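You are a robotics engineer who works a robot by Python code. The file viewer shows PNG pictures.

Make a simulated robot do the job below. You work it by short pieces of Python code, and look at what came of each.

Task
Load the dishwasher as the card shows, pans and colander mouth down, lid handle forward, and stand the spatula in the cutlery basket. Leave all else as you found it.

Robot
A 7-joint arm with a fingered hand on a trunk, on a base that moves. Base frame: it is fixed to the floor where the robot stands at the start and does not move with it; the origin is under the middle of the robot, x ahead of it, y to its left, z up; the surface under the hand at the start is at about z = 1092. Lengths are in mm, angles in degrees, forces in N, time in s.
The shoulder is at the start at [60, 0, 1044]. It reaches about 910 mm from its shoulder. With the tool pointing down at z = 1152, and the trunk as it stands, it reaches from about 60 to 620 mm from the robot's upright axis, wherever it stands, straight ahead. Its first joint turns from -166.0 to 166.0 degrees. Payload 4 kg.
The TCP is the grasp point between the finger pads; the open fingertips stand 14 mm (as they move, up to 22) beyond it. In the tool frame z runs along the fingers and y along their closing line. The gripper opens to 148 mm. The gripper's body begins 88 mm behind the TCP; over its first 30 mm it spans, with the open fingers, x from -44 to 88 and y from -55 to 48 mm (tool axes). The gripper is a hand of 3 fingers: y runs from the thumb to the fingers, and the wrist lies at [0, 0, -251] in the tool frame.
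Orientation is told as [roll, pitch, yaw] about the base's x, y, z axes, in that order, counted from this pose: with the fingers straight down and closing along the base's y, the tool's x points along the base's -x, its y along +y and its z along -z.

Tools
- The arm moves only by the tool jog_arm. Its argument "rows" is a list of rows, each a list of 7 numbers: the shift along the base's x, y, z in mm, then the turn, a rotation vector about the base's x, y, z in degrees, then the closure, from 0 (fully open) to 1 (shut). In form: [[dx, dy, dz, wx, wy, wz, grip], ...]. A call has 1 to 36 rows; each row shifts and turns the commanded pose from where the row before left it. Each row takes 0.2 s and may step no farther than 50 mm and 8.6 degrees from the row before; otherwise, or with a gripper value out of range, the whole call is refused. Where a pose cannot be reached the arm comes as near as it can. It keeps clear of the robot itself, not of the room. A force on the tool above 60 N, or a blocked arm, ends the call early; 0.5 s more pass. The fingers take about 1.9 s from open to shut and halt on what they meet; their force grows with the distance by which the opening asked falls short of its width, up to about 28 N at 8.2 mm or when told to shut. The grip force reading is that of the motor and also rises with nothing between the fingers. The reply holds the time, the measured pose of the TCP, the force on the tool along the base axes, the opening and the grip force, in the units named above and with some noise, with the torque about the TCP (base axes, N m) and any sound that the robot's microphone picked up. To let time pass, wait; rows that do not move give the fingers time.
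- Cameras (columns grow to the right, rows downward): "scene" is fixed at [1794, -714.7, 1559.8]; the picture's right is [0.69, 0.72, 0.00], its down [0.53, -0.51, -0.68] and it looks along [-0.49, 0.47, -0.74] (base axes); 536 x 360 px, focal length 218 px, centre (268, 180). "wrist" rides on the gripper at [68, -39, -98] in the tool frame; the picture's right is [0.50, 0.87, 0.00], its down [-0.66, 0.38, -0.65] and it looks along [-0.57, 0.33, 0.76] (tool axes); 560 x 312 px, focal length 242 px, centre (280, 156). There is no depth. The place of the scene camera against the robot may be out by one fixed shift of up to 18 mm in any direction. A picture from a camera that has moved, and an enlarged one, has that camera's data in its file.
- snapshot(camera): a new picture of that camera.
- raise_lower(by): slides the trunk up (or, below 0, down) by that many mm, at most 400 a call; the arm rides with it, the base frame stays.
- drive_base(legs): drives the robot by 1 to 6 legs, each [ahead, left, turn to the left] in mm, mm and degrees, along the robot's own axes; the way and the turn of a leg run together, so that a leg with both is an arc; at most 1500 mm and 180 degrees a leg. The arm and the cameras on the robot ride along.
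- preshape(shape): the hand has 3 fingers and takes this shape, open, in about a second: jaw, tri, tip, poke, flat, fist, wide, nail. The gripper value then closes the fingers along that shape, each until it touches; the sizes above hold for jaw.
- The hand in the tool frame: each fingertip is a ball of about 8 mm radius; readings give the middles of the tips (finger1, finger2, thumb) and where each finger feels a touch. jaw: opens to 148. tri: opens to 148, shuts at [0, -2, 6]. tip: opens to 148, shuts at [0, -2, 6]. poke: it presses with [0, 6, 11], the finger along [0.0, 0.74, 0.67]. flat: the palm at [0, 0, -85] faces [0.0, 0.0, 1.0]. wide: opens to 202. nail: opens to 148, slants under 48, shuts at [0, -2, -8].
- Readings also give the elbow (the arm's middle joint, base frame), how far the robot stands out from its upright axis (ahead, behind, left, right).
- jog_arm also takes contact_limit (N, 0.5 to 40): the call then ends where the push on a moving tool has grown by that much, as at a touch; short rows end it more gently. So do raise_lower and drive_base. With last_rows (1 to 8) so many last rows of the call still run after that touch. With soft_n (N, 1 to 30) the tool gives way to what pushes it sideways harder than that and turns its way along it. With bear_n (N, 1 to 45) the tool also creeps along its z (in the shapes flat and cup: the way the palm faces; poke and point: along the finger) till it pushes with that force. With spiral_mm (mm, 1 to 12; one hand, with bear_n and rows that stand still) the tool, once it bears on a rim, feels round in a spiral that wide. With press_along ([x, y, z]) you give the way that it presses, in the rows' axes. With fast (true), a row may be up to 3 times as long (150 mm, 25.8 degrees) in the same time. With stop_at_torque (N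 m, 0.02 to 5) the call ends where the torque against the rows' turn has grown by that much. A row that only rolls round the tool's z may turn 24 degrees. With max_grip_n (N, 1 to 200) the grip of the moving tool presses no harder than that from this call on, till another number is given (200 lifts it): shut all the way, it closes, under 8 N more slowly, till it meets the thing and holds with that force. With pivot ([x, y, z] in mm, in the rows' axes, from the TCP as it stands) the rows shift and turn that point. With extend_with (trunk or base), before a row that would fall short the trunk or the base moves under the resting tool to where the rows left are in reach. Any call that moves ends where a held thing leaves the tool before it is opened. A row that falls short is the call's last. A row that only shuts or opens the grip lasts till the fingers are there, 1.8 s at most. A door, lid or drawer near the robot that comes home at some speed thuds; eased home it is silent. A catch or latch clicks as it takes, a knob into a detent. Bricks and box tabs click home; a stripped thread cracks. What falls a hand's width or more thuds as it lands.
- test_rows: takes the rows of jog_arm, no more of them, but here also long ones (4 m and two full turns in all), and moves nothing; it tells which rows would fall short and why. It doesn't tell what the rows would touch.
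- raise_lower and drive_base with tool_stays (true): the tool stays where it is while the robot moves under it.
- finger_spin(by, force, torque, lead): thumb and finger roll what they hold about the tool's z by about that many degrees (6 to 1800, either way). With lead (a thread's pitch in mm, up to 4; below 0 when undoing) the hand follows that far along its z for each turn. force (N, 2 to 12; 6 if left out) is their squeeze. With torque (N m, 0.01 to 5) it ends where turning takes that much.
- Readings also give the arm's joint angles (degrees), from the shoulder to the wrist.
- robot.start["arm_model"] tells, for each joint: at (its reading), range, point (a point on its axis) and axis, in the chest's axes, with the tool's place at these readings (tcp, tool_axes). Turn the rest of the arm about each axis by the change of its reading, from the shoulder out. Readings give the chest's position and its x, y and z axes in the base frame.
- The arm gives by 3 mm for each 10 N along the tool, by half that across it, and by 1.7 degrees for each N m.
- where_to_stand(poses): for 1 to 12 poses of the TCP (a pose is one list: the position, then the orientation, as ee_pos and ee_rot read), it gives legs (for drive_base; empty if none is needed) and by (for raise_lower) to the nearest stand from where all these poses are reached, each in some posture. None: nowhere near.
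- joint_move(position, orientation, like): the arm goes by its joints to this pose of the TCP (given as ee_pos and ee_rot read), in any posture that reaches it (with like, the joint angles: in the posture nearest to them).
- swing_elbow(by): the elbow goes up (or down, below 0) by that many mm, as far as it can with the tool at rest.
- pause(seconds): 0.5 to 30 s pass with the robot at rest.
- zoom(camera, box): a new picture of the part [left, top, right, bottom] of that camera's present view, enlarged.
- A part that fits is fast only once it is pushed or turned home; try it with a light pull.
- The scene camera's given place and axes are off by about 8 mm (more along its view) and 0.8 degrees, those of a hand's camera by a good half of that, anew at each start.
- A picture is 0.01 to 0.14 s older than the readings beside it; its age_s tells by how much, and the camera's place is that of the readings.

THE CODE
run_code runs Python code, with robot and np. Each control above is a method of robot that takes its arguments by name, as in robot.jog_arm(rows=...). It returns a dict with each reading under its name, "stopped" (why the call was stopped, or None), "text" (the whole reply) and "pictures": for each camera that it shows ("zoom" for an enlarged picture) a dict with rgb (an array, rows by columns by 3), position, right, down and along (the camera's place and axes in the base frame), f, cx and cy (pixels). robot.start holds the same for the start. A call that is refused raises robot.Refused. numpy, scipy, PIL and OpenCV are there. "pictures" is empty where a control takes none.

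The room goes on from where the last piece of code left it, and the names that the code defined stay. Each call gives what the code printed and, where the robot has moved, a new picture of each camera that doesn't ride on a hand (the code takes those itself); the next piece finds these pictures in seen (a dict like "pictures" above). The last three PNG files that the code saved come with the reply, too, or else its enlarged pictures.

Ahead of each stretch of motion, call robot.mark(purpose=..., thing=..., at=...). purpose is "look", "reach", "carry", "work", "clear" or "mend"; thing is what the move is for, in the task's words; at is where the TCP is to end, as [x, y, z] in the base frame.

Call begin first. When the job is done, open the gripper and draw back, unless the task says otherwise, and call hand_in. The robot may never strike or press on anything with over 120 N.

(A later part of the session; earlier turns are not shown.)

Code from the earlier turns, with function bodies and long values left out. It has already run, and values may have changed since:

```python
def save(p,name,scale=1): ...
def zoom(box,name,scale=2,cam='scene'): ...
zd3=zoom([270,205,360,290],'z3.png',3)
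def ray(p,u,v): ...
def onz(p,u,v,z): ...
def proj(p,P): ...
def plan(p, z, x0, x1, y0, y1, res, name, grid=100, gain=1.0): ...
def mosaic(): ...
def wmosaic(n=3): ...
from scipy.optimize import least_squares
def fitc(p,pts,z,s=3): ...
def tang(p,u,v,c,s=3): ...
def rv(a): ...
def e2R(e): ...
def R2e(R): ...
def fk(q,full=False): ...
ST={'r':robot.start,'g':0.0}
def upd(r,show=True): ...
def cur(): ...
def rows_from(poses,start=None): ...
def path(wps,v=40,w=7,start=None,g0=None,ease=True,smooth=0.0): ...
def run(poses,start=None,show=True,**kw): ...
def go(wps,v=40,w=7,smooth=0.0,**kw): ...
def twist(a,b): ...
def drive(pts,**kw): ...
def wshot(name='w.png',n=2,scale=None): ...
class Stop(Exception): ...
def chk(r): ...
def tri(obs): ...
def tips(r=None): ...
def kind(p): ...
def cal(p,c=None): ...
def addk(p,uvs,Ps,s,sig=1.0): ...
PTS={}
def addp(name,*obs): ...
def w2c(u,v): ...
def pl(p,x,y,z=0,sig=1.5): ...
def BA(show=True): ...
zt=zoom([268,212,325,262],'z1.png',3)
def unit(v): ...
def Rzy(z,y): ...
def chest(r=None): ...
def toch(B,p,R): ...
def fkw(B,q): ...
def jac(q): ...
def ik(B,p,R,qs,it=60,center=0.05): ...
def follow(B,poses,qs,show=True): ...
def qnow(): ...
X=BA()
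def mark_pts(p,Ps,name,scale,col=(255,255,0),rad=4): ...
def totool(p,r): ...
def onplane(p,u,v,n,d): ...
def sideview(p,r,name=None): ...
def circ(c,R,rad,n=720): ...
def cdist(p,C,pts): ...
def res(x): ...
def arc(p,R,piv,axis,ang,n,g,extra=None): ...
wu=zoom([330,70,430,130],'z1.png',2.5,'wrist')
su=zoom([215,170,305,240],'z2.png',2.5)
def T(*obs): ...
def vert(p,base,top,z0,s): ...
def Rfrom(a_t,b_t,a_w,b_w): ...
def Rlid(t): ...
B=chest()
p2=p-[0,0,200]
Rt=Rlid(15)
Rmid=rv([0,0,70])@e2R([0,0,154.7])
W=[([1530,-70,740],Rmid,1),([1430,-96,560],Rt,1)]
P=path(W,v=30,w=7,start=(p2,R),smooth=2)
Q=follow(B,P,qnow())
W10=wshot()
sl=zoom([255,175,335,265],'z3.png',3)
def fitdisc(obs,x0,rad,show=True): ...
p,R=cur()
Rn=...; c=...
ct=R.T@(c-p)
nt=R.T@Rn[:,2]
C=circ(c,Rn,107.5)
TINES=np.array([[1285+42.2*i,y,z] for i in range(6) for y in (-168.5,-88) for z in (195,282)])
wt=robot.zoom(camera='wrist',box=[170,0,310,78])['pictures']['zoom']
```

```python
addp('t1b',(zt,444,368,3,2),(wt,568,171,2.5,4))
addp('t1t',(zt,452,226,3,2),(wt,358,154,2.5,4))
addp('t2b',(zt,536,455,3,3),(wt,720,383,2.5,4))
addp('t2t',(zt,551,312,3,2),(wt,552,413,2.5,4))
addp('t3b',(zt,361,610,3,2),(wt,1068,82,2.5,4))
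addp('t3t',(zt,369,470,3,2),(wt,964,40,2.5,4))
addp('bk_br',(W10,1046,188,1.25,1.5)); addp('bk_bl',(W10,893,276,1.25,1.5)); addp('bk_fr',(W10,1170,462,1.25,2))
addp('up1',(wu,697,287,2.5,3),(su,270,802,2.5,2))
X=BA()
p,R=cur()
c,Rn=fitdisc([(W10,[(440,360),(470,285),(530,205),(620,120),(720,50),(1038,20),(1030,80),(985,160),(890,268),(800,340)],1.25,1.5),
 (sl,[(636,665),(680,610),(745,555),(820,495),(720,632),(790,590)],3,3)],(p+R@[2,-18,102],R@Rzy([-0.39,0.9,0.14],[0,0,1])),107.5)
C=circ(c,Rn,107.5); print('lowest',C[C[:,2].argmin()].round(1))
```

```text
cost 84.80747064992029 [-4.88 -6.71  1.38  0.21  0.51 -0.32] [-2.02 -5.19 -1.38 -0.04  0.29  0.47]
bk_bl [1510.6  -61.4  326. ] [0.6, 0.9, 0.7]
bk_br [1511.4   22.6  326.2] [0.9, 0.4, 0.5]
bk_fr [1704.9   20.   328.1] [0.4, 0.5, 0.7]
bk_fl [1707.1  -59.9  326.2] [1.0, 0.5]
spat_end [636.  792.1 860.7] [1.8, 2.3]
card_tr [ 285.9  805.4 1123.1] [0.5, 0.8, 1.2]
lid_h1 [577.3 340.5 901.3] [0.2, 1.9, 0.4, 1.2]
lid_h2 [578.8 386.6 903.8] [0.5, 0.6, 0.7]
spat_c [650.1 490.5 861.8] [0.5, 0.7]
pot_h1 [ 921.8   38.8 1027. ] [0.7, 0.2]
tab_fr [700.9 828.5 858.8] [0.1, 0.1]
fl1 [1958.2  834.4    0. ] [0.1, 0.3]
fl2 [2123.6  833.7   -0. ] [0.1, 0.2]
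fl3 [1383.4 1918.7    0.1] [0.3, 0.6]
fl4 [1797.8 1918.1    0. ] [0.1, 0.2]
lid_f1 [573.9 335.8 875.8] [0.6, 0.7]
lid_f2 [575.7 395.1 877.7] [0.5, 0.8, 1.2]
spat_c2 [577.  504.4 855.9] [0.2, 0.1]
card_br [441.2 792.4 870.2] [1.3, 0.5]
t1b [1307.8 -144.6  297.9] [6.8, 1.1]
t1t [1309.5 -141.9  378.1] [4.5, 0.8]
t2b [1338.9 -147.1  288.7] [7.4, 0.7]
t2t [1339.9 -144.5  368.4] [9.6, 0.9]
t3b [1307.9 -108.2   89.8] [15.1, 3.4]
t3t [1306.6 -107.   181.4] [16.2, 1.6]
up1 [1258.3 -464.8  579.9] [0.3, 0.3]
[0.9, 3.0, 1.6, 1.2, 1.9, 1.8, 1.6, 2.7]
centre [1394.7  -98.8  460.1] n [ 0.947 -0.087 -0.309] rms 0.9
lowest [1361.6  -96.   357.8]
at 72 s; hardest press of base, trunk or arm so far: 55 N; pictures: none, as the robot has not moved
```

```python
for k in ('t1b','t1t','t2b','t2t','t3b','t3t'): PTS.pop(k)
addp('t1b',(zt,268,520,3,2),(wt,566,171,2.5,4))
addp('t1t',(zt,271,388,3,2),(wt,360,154,2.5,4))
addp('t2b',(zt,361,608,3,2),(wt,718,383,2.5,4))
addp('t2t',(zt,369,472,3,2),(wt,552,413,2.5,4))
addp('t3b',(zt,536,453,3,3),(wt,1066,81,2.5,4))
addp('t3t',(zt,551,314,3,2),(wt,964,40,2.5,4))
X=BA()
c,Rn=fitdisc([(W10,[(440,360),(470,285),(530,205),(620,120),(720,50),(1038,20),(1030,80),(985,160),(890,268),(800,340)],1.25,1.5),
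 (sl,[(636,665),(680,610),(745,555),(820,495),(720,632),(790,590)],3,3)],(p+R@[2,-18,102],R@Rzy([-0.39,0.9,0.14],[0,0,1])),107.5)
C=circ(c,Rn,107.5); print('lowest',C[C[:,2].argmin()].round(1))
```

```text
cost 21.625617550538998 [-0.85 -4.58 -0.74  0.23  0.39 -0.4 ] [-1.76 -5.84 -2.57 -0.02  0.26  0.35]
bk_bl [1511.7  -60.6  322.2] [0.8, 0.7, 0.6]
bk_br [1512.    24.3  322.7] [0.8, 0.4, 0.4]
bk_fr [1706.8   21.8  324.9] [0.4, 0.5, 0.7]
bk_fl [1709.   -58.3  322.9] [0.7, 0.4]
spat_end [635.7 791.8 860.4] [1.7, 2.2]
card_tr [ 284.8  805.1 1123.2] [0.4, 0.7, 1.3]
lid_h1 [577.7 339.6 901.3] [0.4, 2.0, 0.6, 0.9]
lid_h2 [578.1 386.6 903. ] [0.3, 0.4, 0.4]
spat_c [649.2 491.2 860.8] [0.6, 0.8]
pot_h1 [ 922.9   38.9 1026.4] [0.7, 0.2]
tab_fr [700.7 828.4 858.5] [0.1, 0.1]
fl1 [1958.6  834.6    0. ] [0.1, 0.3]
fl2 [2123.9  834.2    0. ] [0.1, 0.2]
fl3 [1381.2 1917.5    0.1] [0.3, 0.5]
fl4 [1795.6 1917.5    0. ] [0.1, 0.1]
lid_f1 [574.8 334.6 875.7] [0.6, 0.7]
lid_f2 [575.5 394.7 876.9] [0.4, 0.5, 0.8]
spat_c2 [577.7 503.3 855.9] [0.2, 0.1]
card_br [443.8 788.2 871.4] [1.2, 0.5]
up1 [1260.1 -464.8  578.1] [0.6, 0.7]
t1b [1282.8 -172.2  197.4] [0.1, 0.1]
t1t [1281.6 -173.4  280.8] [0.4, 0.3]
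t2b [1324.4 -172.   196.6] [0.1, 0.1]
t2t [1323.9 -172.7  282.7] [0.0, 0.0]
t3b [1325.2  -92.6  197.3] [0.0, 0.0]
t3t [1324.   -92.8  282. ] [0.1, 0.1]
[0.4, 2.4, 1.1, 0.7, 1.4, 1.8, 1.9, 2.9]
centre [1393.8  -98.   460.3] n [ 0.946 -0.086 -0.311] rms 1.19
lowest [1360.5  -95.1  358.1]
at 72 s; hardest press of base, trunk or arm so far: 55 N; pictures: none, as the robot has not moved
```

```python
p,R=cur()
Ra=rv([0,0,5])@R
robot.mark(purpose='carry',thing='lid',at=[1285,-101,405])
chk(go([([1385,-96,515],Ra,1),([1374,-96,490],Ra,1),([1364,-96,460],Ra,1)],v=18,smooth=0.6))
r=go([([1338,-98,432],Ra,1),([1318,-100,412],Ra,1),([1312,-100,400],Ra,1)],v=8,contact_limit=4)
W11=wshot()
sl=zoom([255,190,325,265],'z3.png',3)
```

```text
t 75.3 stop None pos [1364.2, -95.3, 461.9] rot [-13.7, 5.9, -63.1] F [0.9, 0.6, -2.7] M [0.0, -0.04, 0.0] open 8.1 gf 19.9
   q [6.8, 61.8, -6.1, 90.0, -19.8, 21.5, -127.2] base [1688.8, 403.0, -108.3] chest z 842.6 out [618.0, 339.0, 339.0, 320.0]
   extra {'touch': [None, None, [-2.2, -8.7, 5.9]], "joints allow a turn about the tool's z of": [360.0, -80.0], 'hardest press of base, trunk or arm so far': '55 N', 'stops so far': 2}
t 78.9 stop stopped in row 11: the force on the tool changed by as much as was asked; the commanded pose now lies on the row's line, as far along as the tool got pos [1319.1, -100.7, 413.7] rot [-14.1, 5.7, -62.5] F [0.5, -0.5, -3.5] M [0.01, -0.15, -0.03] open 7.5 gf 20.4
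   q [12.2, 71.3, -4.4, 78.6, -21.3, 22.3, -130.4] base [1688.8, 403.0, -108.3] chest z 842.5 out [637.0, 339.0, 339.0, 320.0]
   extra {'touch': [None, [-7.7, 0.7, 9.0], [-2.3, -9.1, 5.9]], "joints allow a turn about the tool's z of": [360.0, -70.0], 'hardest press of base, trunk or arm so far': '55 N', 'stops so far': 2, 'stopped in row 11': "the force on the tool changed by as much as was asked; the commanded pose now lies on the row's line, as far along as the tool got"}
at 79 s; hardest press of base, trunk or arm so far: 55 N; pictures: scene, w.png, z3.png
```

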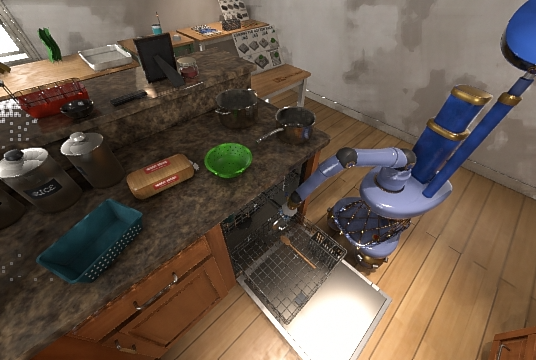

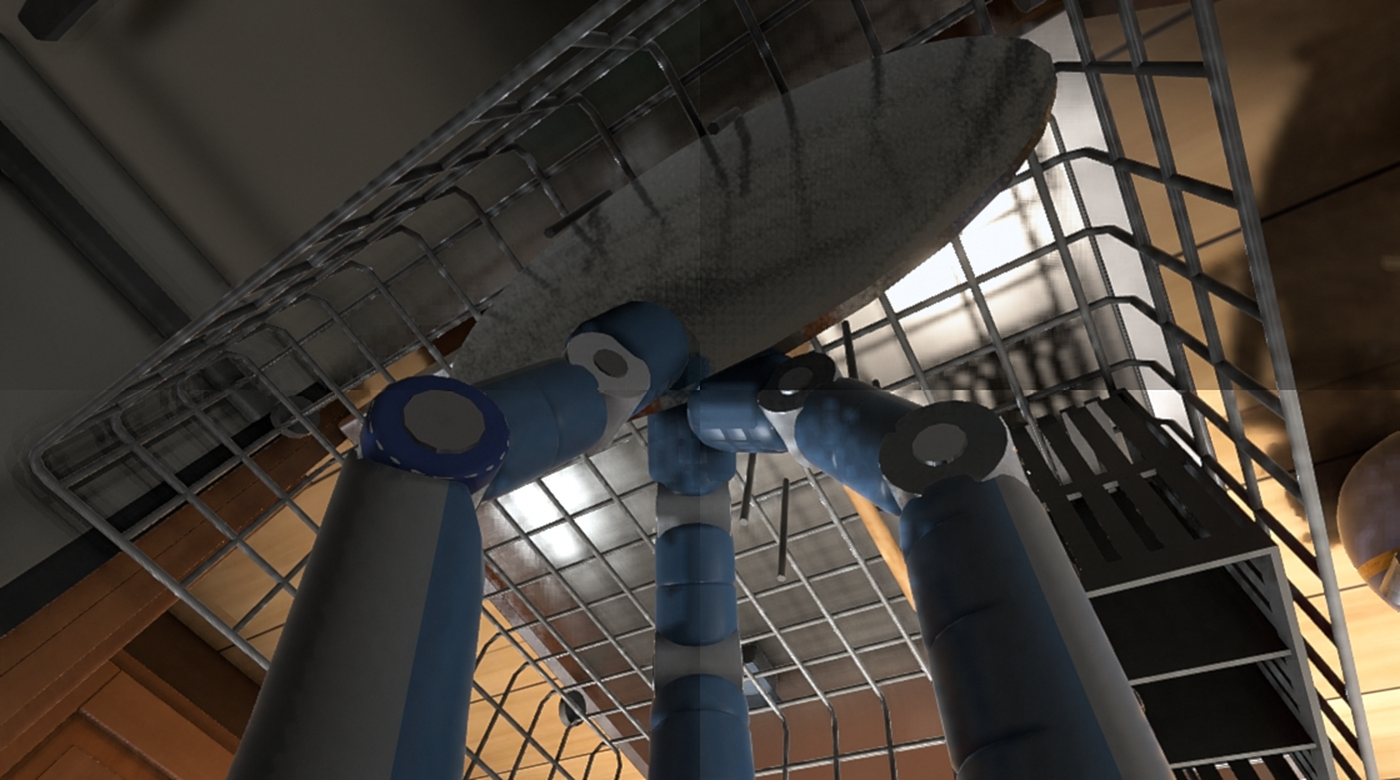

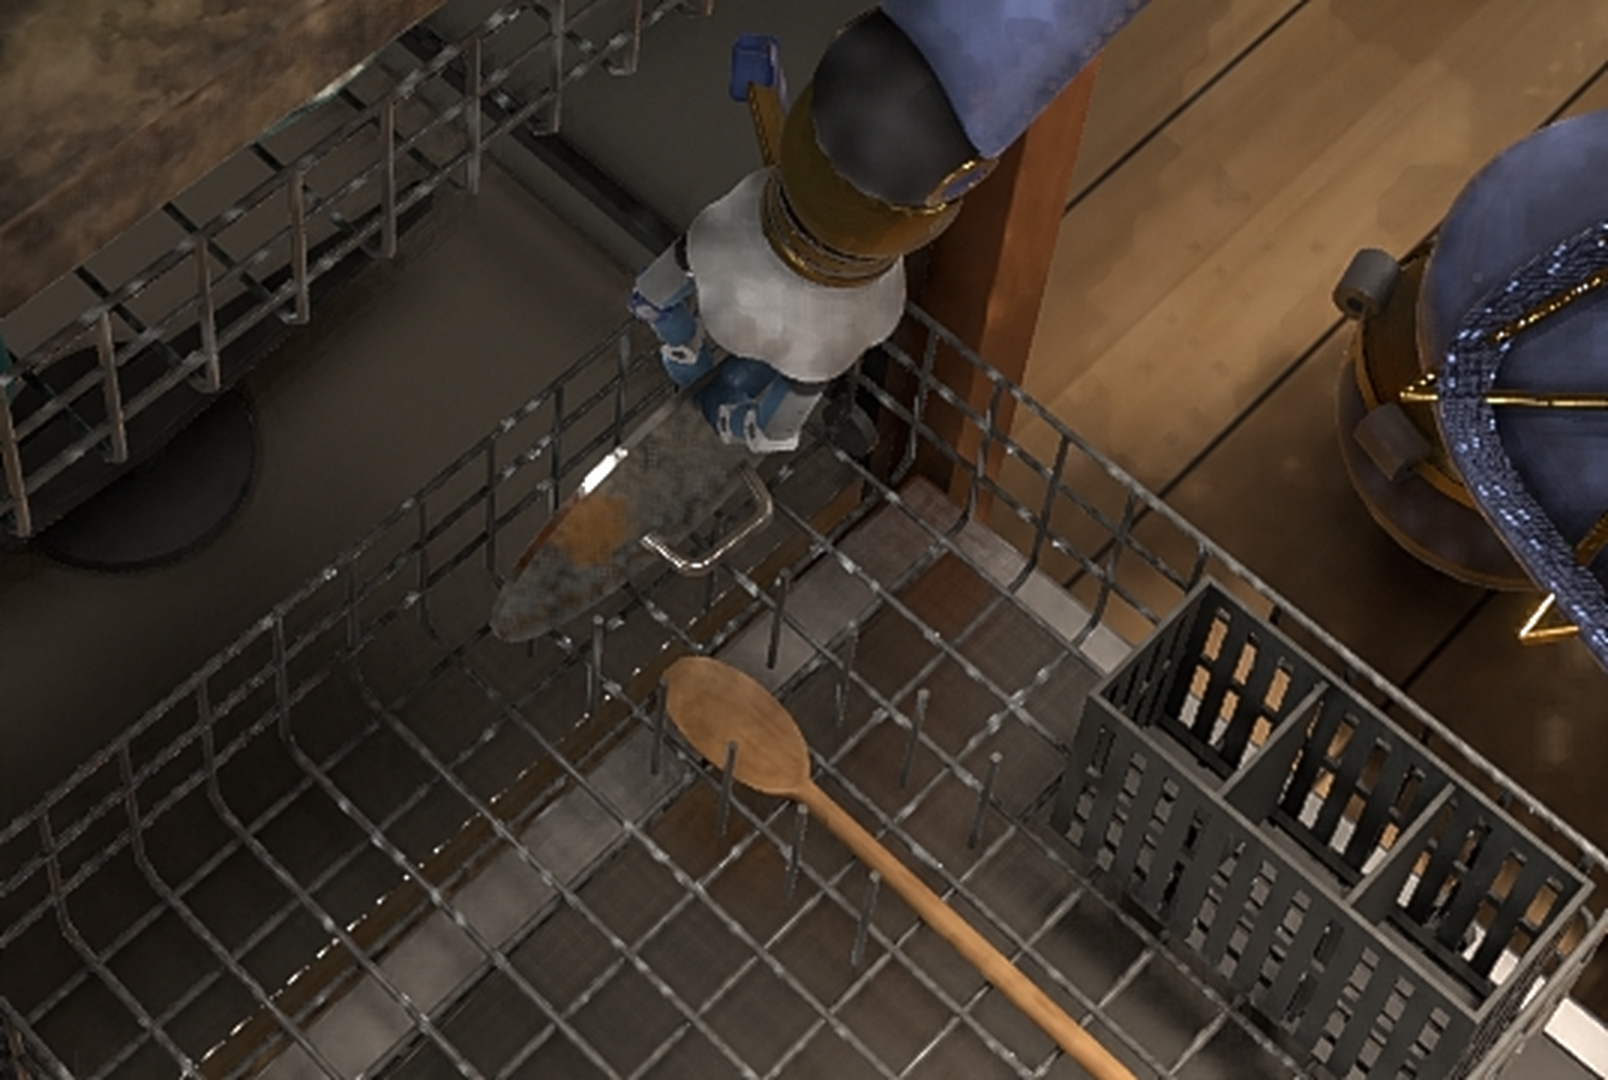

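```python
p,R=cur()
r=go([([1292,-101,412],R,1),([1276,-101,408],R,1)],v=7,contact_limit=7,max_grip_n=12)
print(r['fingertips'])
W11=wshot()
sl=zoom([255,190,325,265],'z3.png',3)
```

```text
t 80.8 stop stopped in row 6: the force on the tool changed by as much as was asked; the commanded pose now lies on the row's line, as far along as the tool got pos [1295.5, -101.9, 414.8] rot [-14.3, 5.8, -62.7] F [0.9, -0.2, -0.1] M [0.01, -0.12, -0.02] open 8.3 gf 12.3
   q [15.3, 72.5, -3.0, 74.7, -21.9, 24.4, -132.9] base [1688.8, 403.0, -108.3] chest z 842.6 out [644.0, 339.0, 339.0, 320.0]
   extra {'touch': [None, [-8.5, 0.7, 8.8], [-2.0, -9.4, 6.2]], "joints allow a turn about the tool's z of": [360.0, -60.0], 'hardest press of base, trunk or arm so far': '55 N', 'stops so far': 2, 'stopped in row 6': "the force on the tool changed by as much as was asked; the commanded pose now lies on the row's line, as far along as the tool got"}
[[-1.2, 5.2, -0.5], [-8.8, 3.1, 5.8], [1.0, -13.9, 7.1]]
at 81 s; hardest press of base, trunk or arm so far: 55 N; pictures: scene, w.png, z3.png
```

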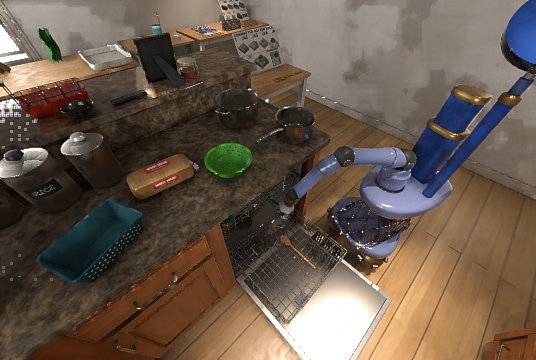

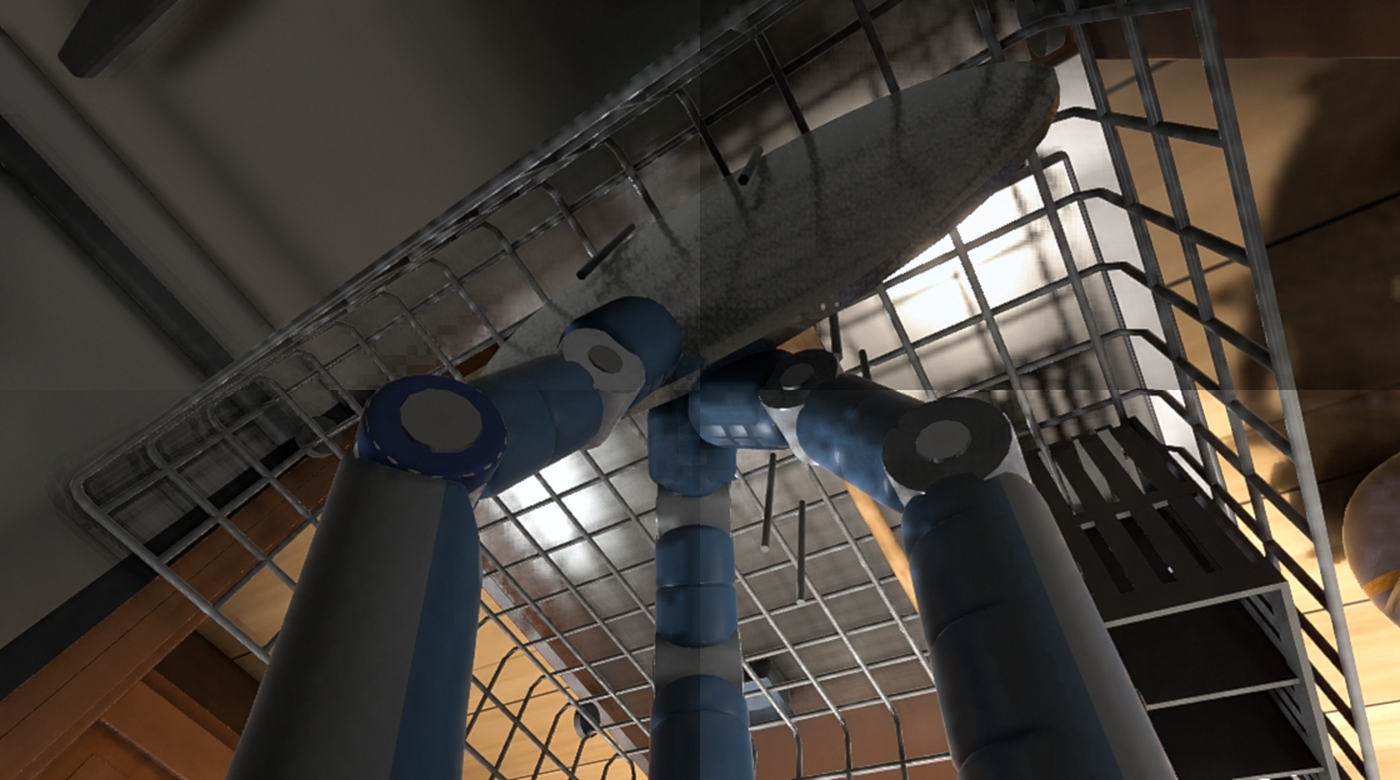

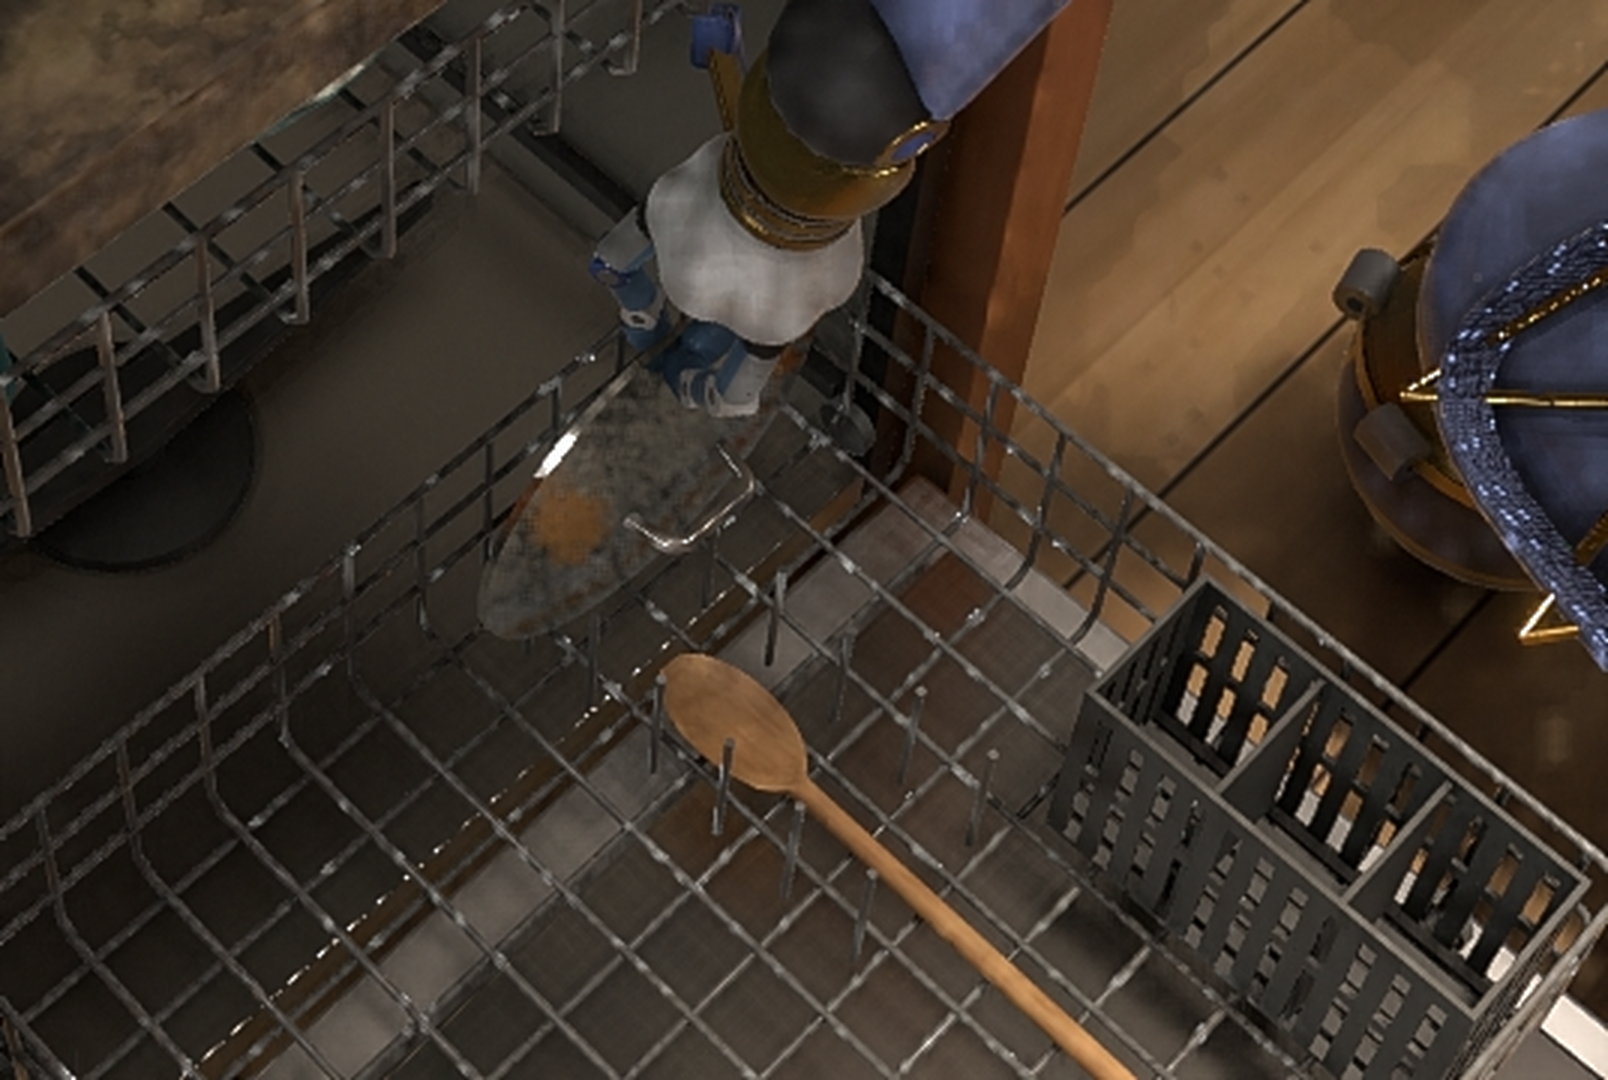

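```python
p,R=cur()
P=[(p+[0,0,3],R,1),(p+[-4,0,4.5],R,1),(p+[-10,0,4],R,1),(p+[-16,0,3],R,1),(p+[-21,0,1.5],R,1),(p+[-24,0,-1],R,1),(p+[-25,0,-3],R,1)]
r=run(P)
print(r['fingertips'])
W11=wshot()
sl=zoom([255,190,325,265],'z3.png',3)
```

```text
t 82.5 stop None pos [1270.0, -102.9, 414.5] rot [-14.3, 5.6, -62.6] F [0.5, 0.5, 8.8] M [-0.07, -0.14, 0.05] open 8.7 gf 12.0
   q [18.5, 74.6, -1.3, 69.6, -22.2, 26.9, -136.0] base [1688.8, 403.0, -108.3] chest z 842.7 out [654.0, 339.0, 340.0, 320.0]
   extra {'touch': [None, [-9.2, 0.2, 9.7], [-1.6, -11.2, 6.0]], "joints allow a turn about the tool's z of": [360.0, -50.0], 'hardest press of base, trunk or arm so far': '55 N', 'stops so far': 2}
[[-0.2, 4.3, -0.9], [-10.3, 3.1, 3.7], [0.7, -14.0, 7.0]]
at 83 s; hardest press of base, trunk or arm so far: 55 N; pictures: scene, w.png, z3.png
```

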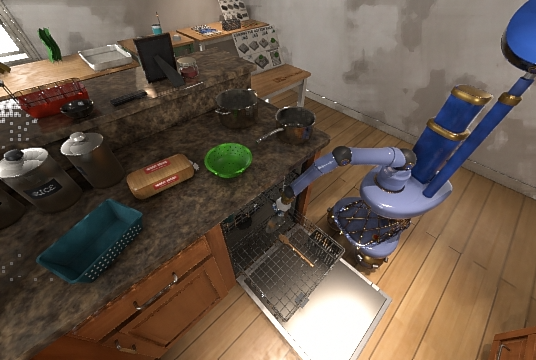

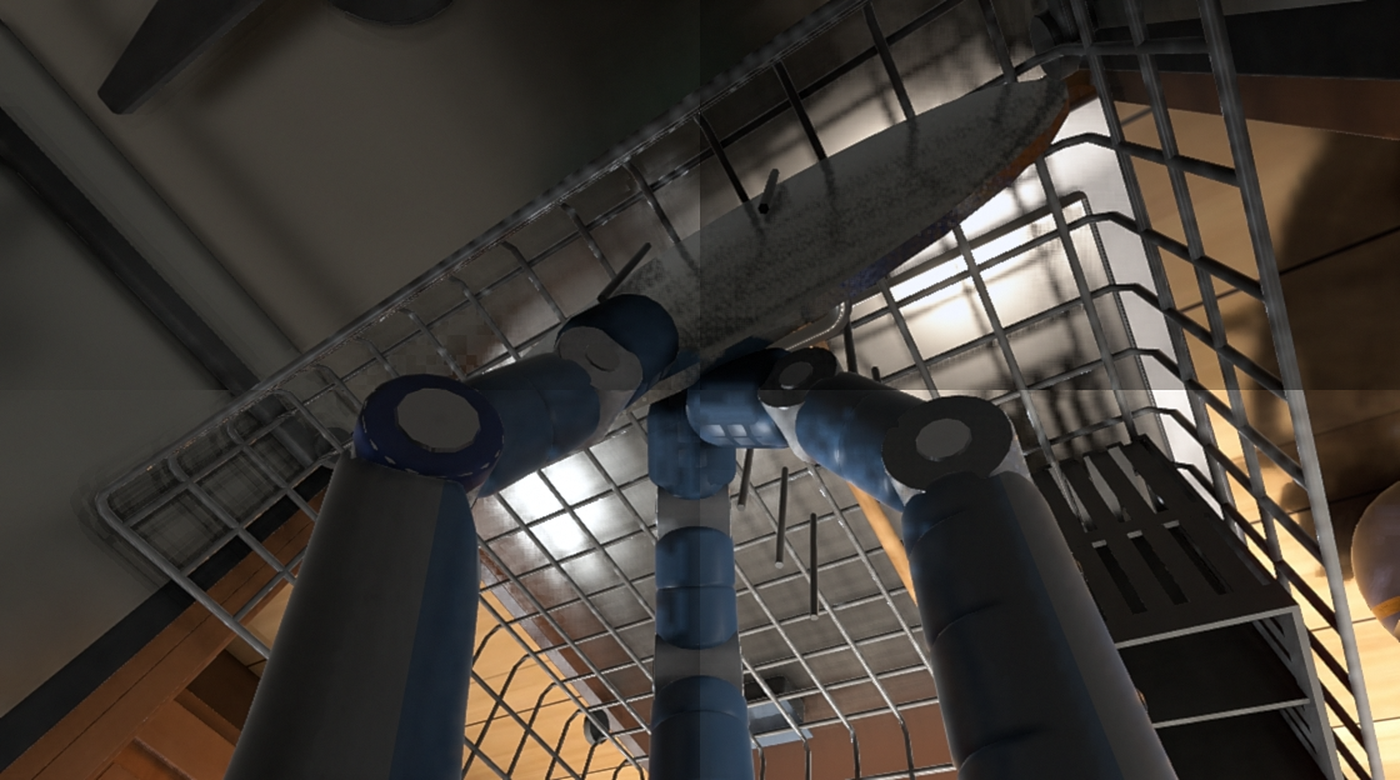

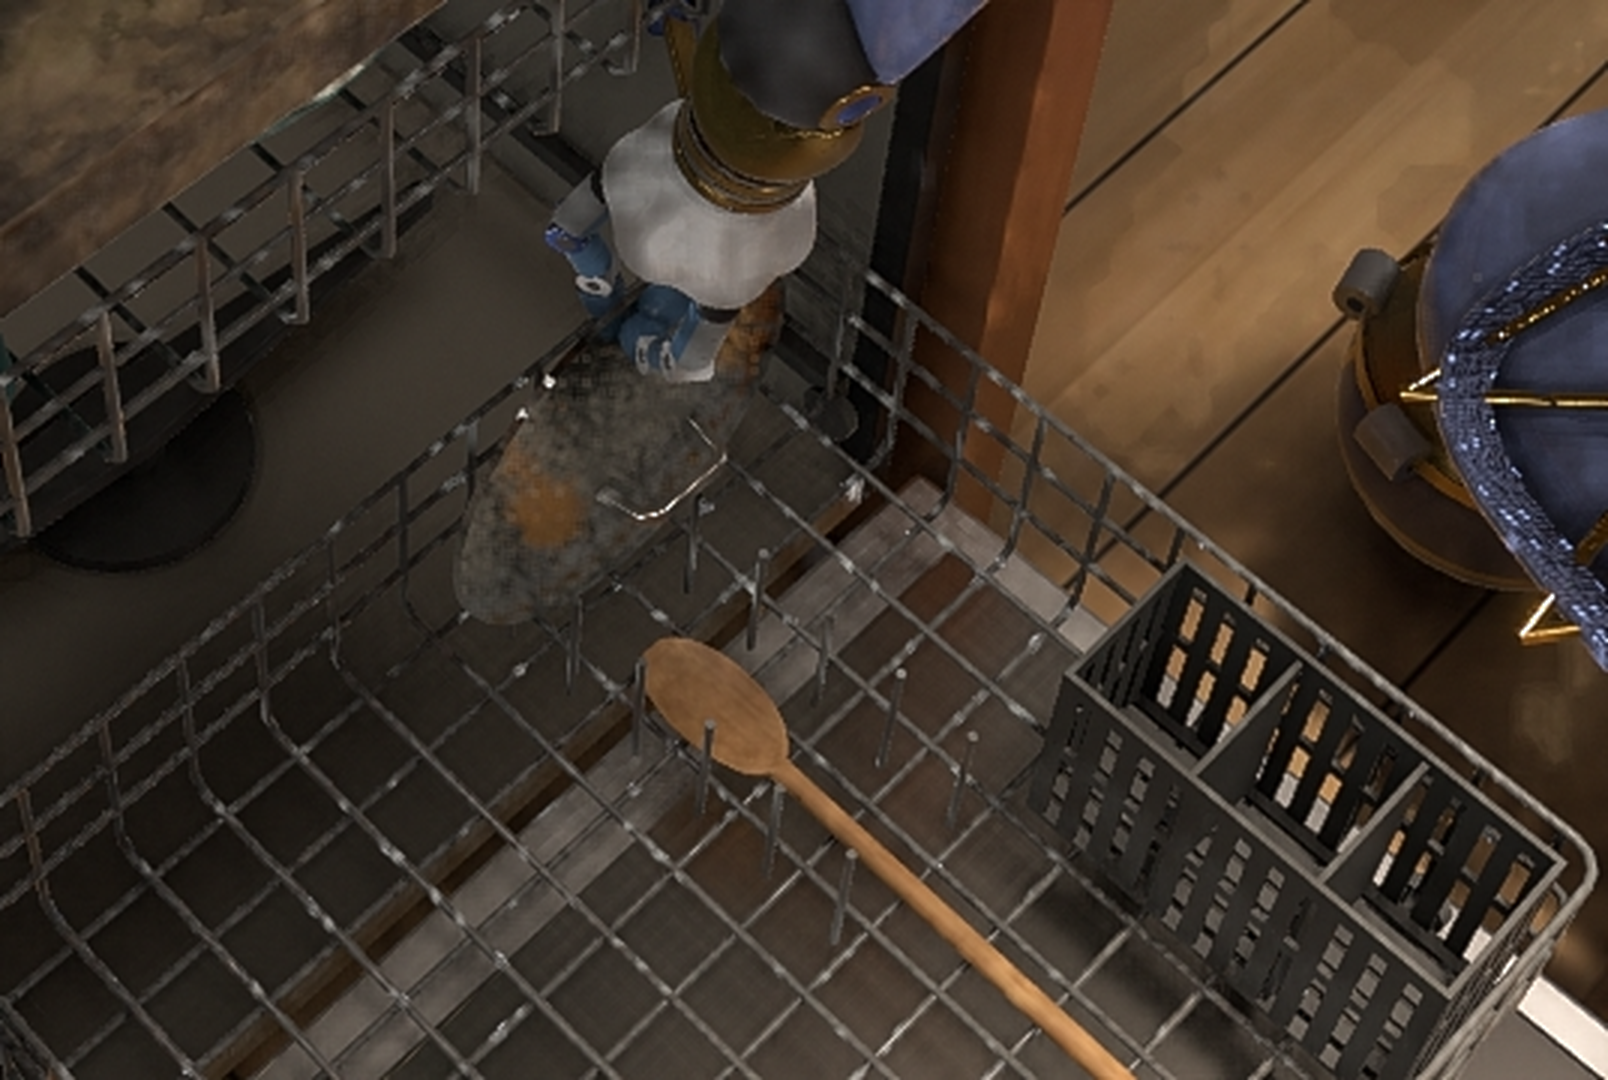

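```python
p,R=cur()
print('basket',onz(cal(sl),1183/3,560/3,323),onz(cal(sl),1563/3,862/3,324))
c,Rn=fitdisc([(W11,[(660,258),(740,208),(830,155),(930,106),(1010,82),(1066,95),(1040,152),(975,215),(880,285)],1.25,2),
 (sl,[(453,580),(470,505),(520,420),(490,622),(560,605),(640,555),(720,470),(775,340)],3,2)],(np.array([1275,-101,311.]),Rzy([1,0,0.05],[0,0,1])),107.5)
C=circ(c,Rn,107.5); print('lowest',C[C[:,2].argmin()].round(1),'top',C[C[:,2].argmax()].round(1))
print('tine',onz(cal(W11),763/1.25,209/1.25,282),onz(cal(W11),603/1.25,297/1.25,282))
```

```text
basket [1490.74556337   22.39504657  323.        ] [1687.99038233   23.06527485  324.        ]
centre [1267.  -105.2  303.7] n [ 1.     0.01  -0.008] rms 1.3
lowest [1266.1 -105.2  196.2] top [1267.8 -105.1  411.2]
tine [1260.7099723   -94.19989721  282.        ] [1260.01862524 -173.42117289  282.        ]
at 83 s; hardest press of base, trunk or arm so far: 55 N; pictures: none, as the robot has not moved
```

```python
p,R=cur()
Rv=rv([0,-13,0])@R
robot.mark(purpose='mend',thing='lid',at=[1325,-103,412])
pc=p-[0,0,2.7]
P=[(p+[0,0,2],R,1),(p+[2,0,4.5],R,1)]
P+=path([([1300,-103,419],rv([0,-5,0])@R,1),([1345,-103,419],Rv,1)],v=9,start=P[-1][:2])
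r=run(P,start=(pc,R),max_grip_n=18)
print(r['fingertips'])
W11=wshot()
sl=zoom([255,190,325,265],'z3.png',3)
```

```text
t 85.4 stop None pos [1343.4, -102.1, 417.9] rot [-2.4, -0.3, -62.0] F [-4.1, 0.1, -1.6] M [-0.01, 0.14, -0.07] open 8.5 gf 17.8
   q [23.8, 72.1, 9.8, 74.0, -18.5, 33.1, -141.7] base [1688.8, 403.0, -108.3] chest z 842.6 out [635.0, 339.0, 339.0, 320.0]
   extra {'touch': [None, None, [-1.5, -7.5, 6.6]], "joints allow a turn about the tool's z of": [360.0, -50.0], 'hardest press of base, trunk or arm so far': '55 N', 'stops so far': 2}
[[-0.6, 5.6, 0.0], [-10.1, 2.4, 4.2], [0.2, -12.4, 6.0]]
at 85 s; hardest press of base, trunk or arm so far: 55 N; pictures: scene, w.png, z3.png
```

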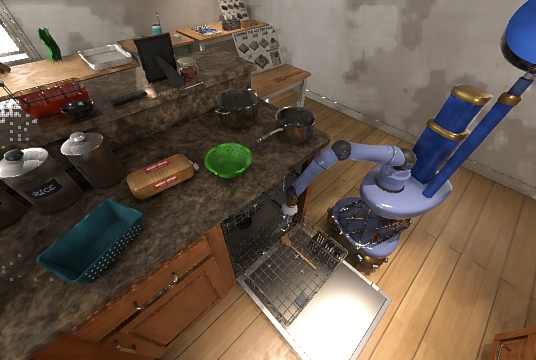

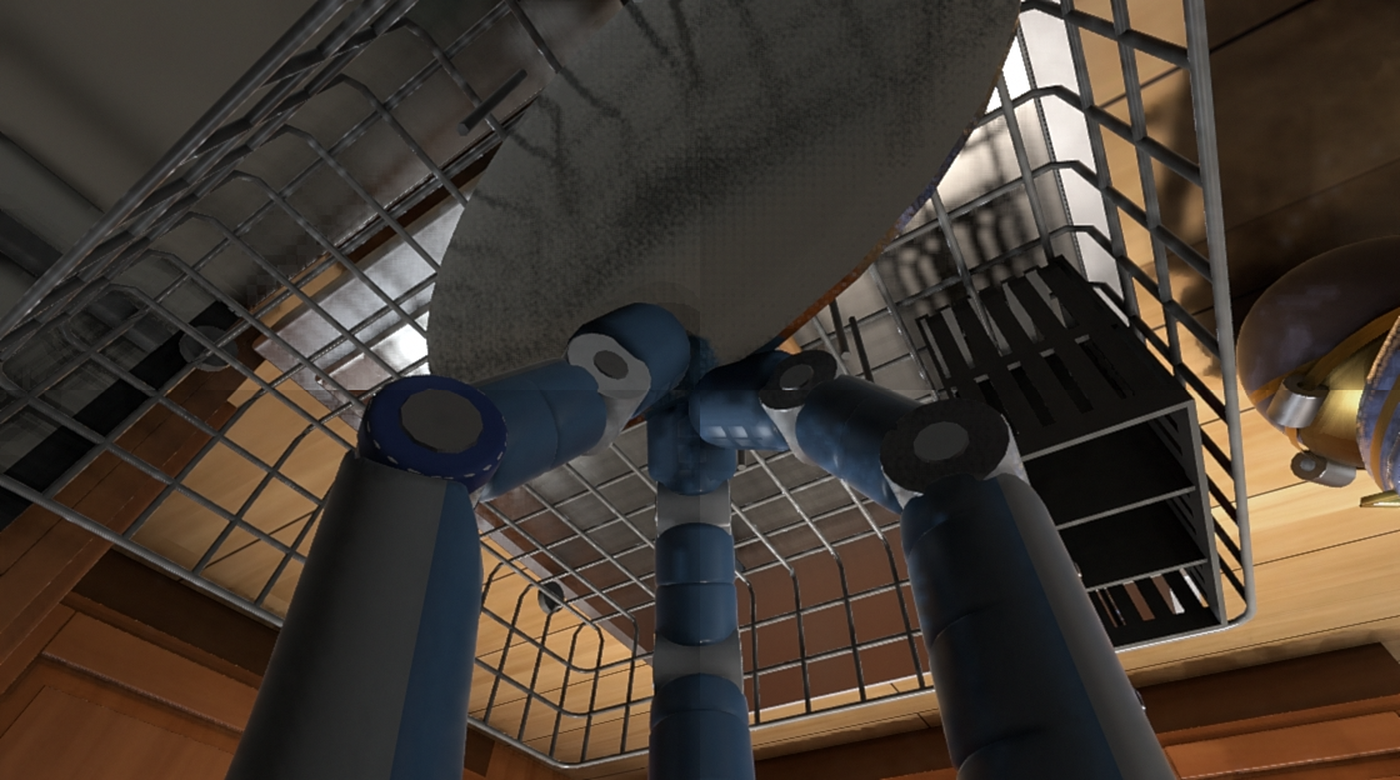

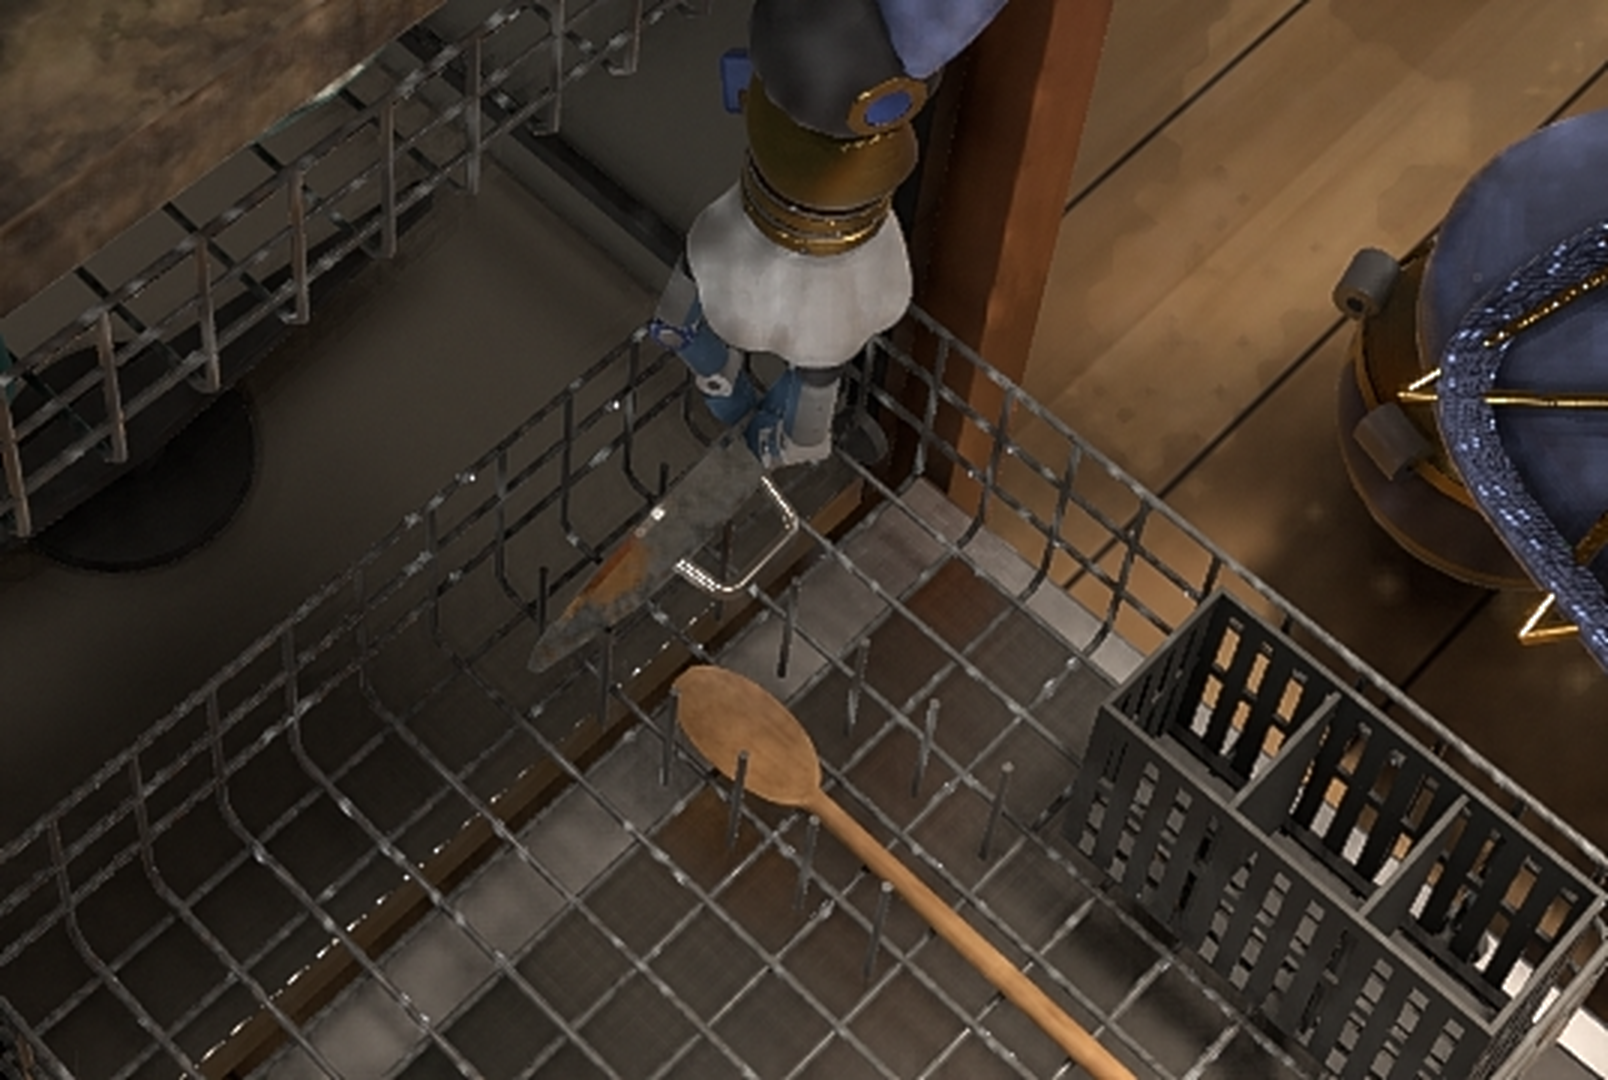

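```python
p,R=cur(); pc=p+[1.0,0,0]
robot.mark(purpose='carry',thing='lid',at=[1319,-102,414])
P=path([([1319,-102,418.5],R,1)],v=9,start=(pc,R))+[([1319,-102,416],R,1),([1319,-102,413.8],R,1)]
chk(run(P,start=(pc,R)))
robot.mark(purpose='clear',thing='lid',at=[1400,-100,520])
Rb=rv([0,0,-23])@R
P=[([1319,-102,413.8],rv([0,0,-4])@R,0.9),([1319,-102,413.8],rv([0,0,-11])@R,0.82),([1318,-102,413.8],rv([0,0,-18])@R,0.77),([1315,-102,413.8],Rb,0.75)]
Rc=rv([0,18,0])@Rb
P+=path([([1273,-102,413],Rc,0.75)],v=7,start=P[-1][:2],g0=0.75)
chk(run(P,start=(np.array([1319,-102,413.8]),R)))
W12=wshot()
sl=zoom([255,190,325,265],'z3.png',3)
```

```text
t 87.1 stop None pos [1320.7, -102.5, 416.7] rot [-2.3, -0.5, -61.8] F [0.3, 0.4, 4.7] M [-0.07, -0.03, 0.0] open 8.5 gf 18.7
   q [26.2, 74.6, 11.0, 68.6, -18.6, 36.3, -144.8] base [1688.9, 403.0, -108.3] chest z 842.7 out [643.0, 339.0, 339.0, 320.0]
   extra {'touch': [None, None, [-2.4, -8.1, 6.0]], "joints allow a turn about the tool's z of": [360.0, -40.0], 'hardest press of base, trunk or arm so far': '55 N', 'stops so far': 2}
t 90.2 stop None pos [1274.5, -102.1, 413.7] rot [-20.2, 1.5, -85.0] F [-0.7, 0.6, -0.1] M [0.01, 0.02, 0.0] open 38.5 gf 0.2
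   q [10.2, 74.9, -10.7, 72.1, -17.6, 23.4, -109.9] base [1688.8, 403.0, -108.3] chest z 842.6 out [653.0, 339.0, 339.0, 320.0]
   extra {"joints allow a turn about the tool's z of": [330.0, -90.0], 'hardest press of base, trunk or arm so far': '55 N', 'stops so far': 2}
at 90 s; hardest press of base, trunk or arm so far: 55 N; pictures: scene, w.png, z3.png
```

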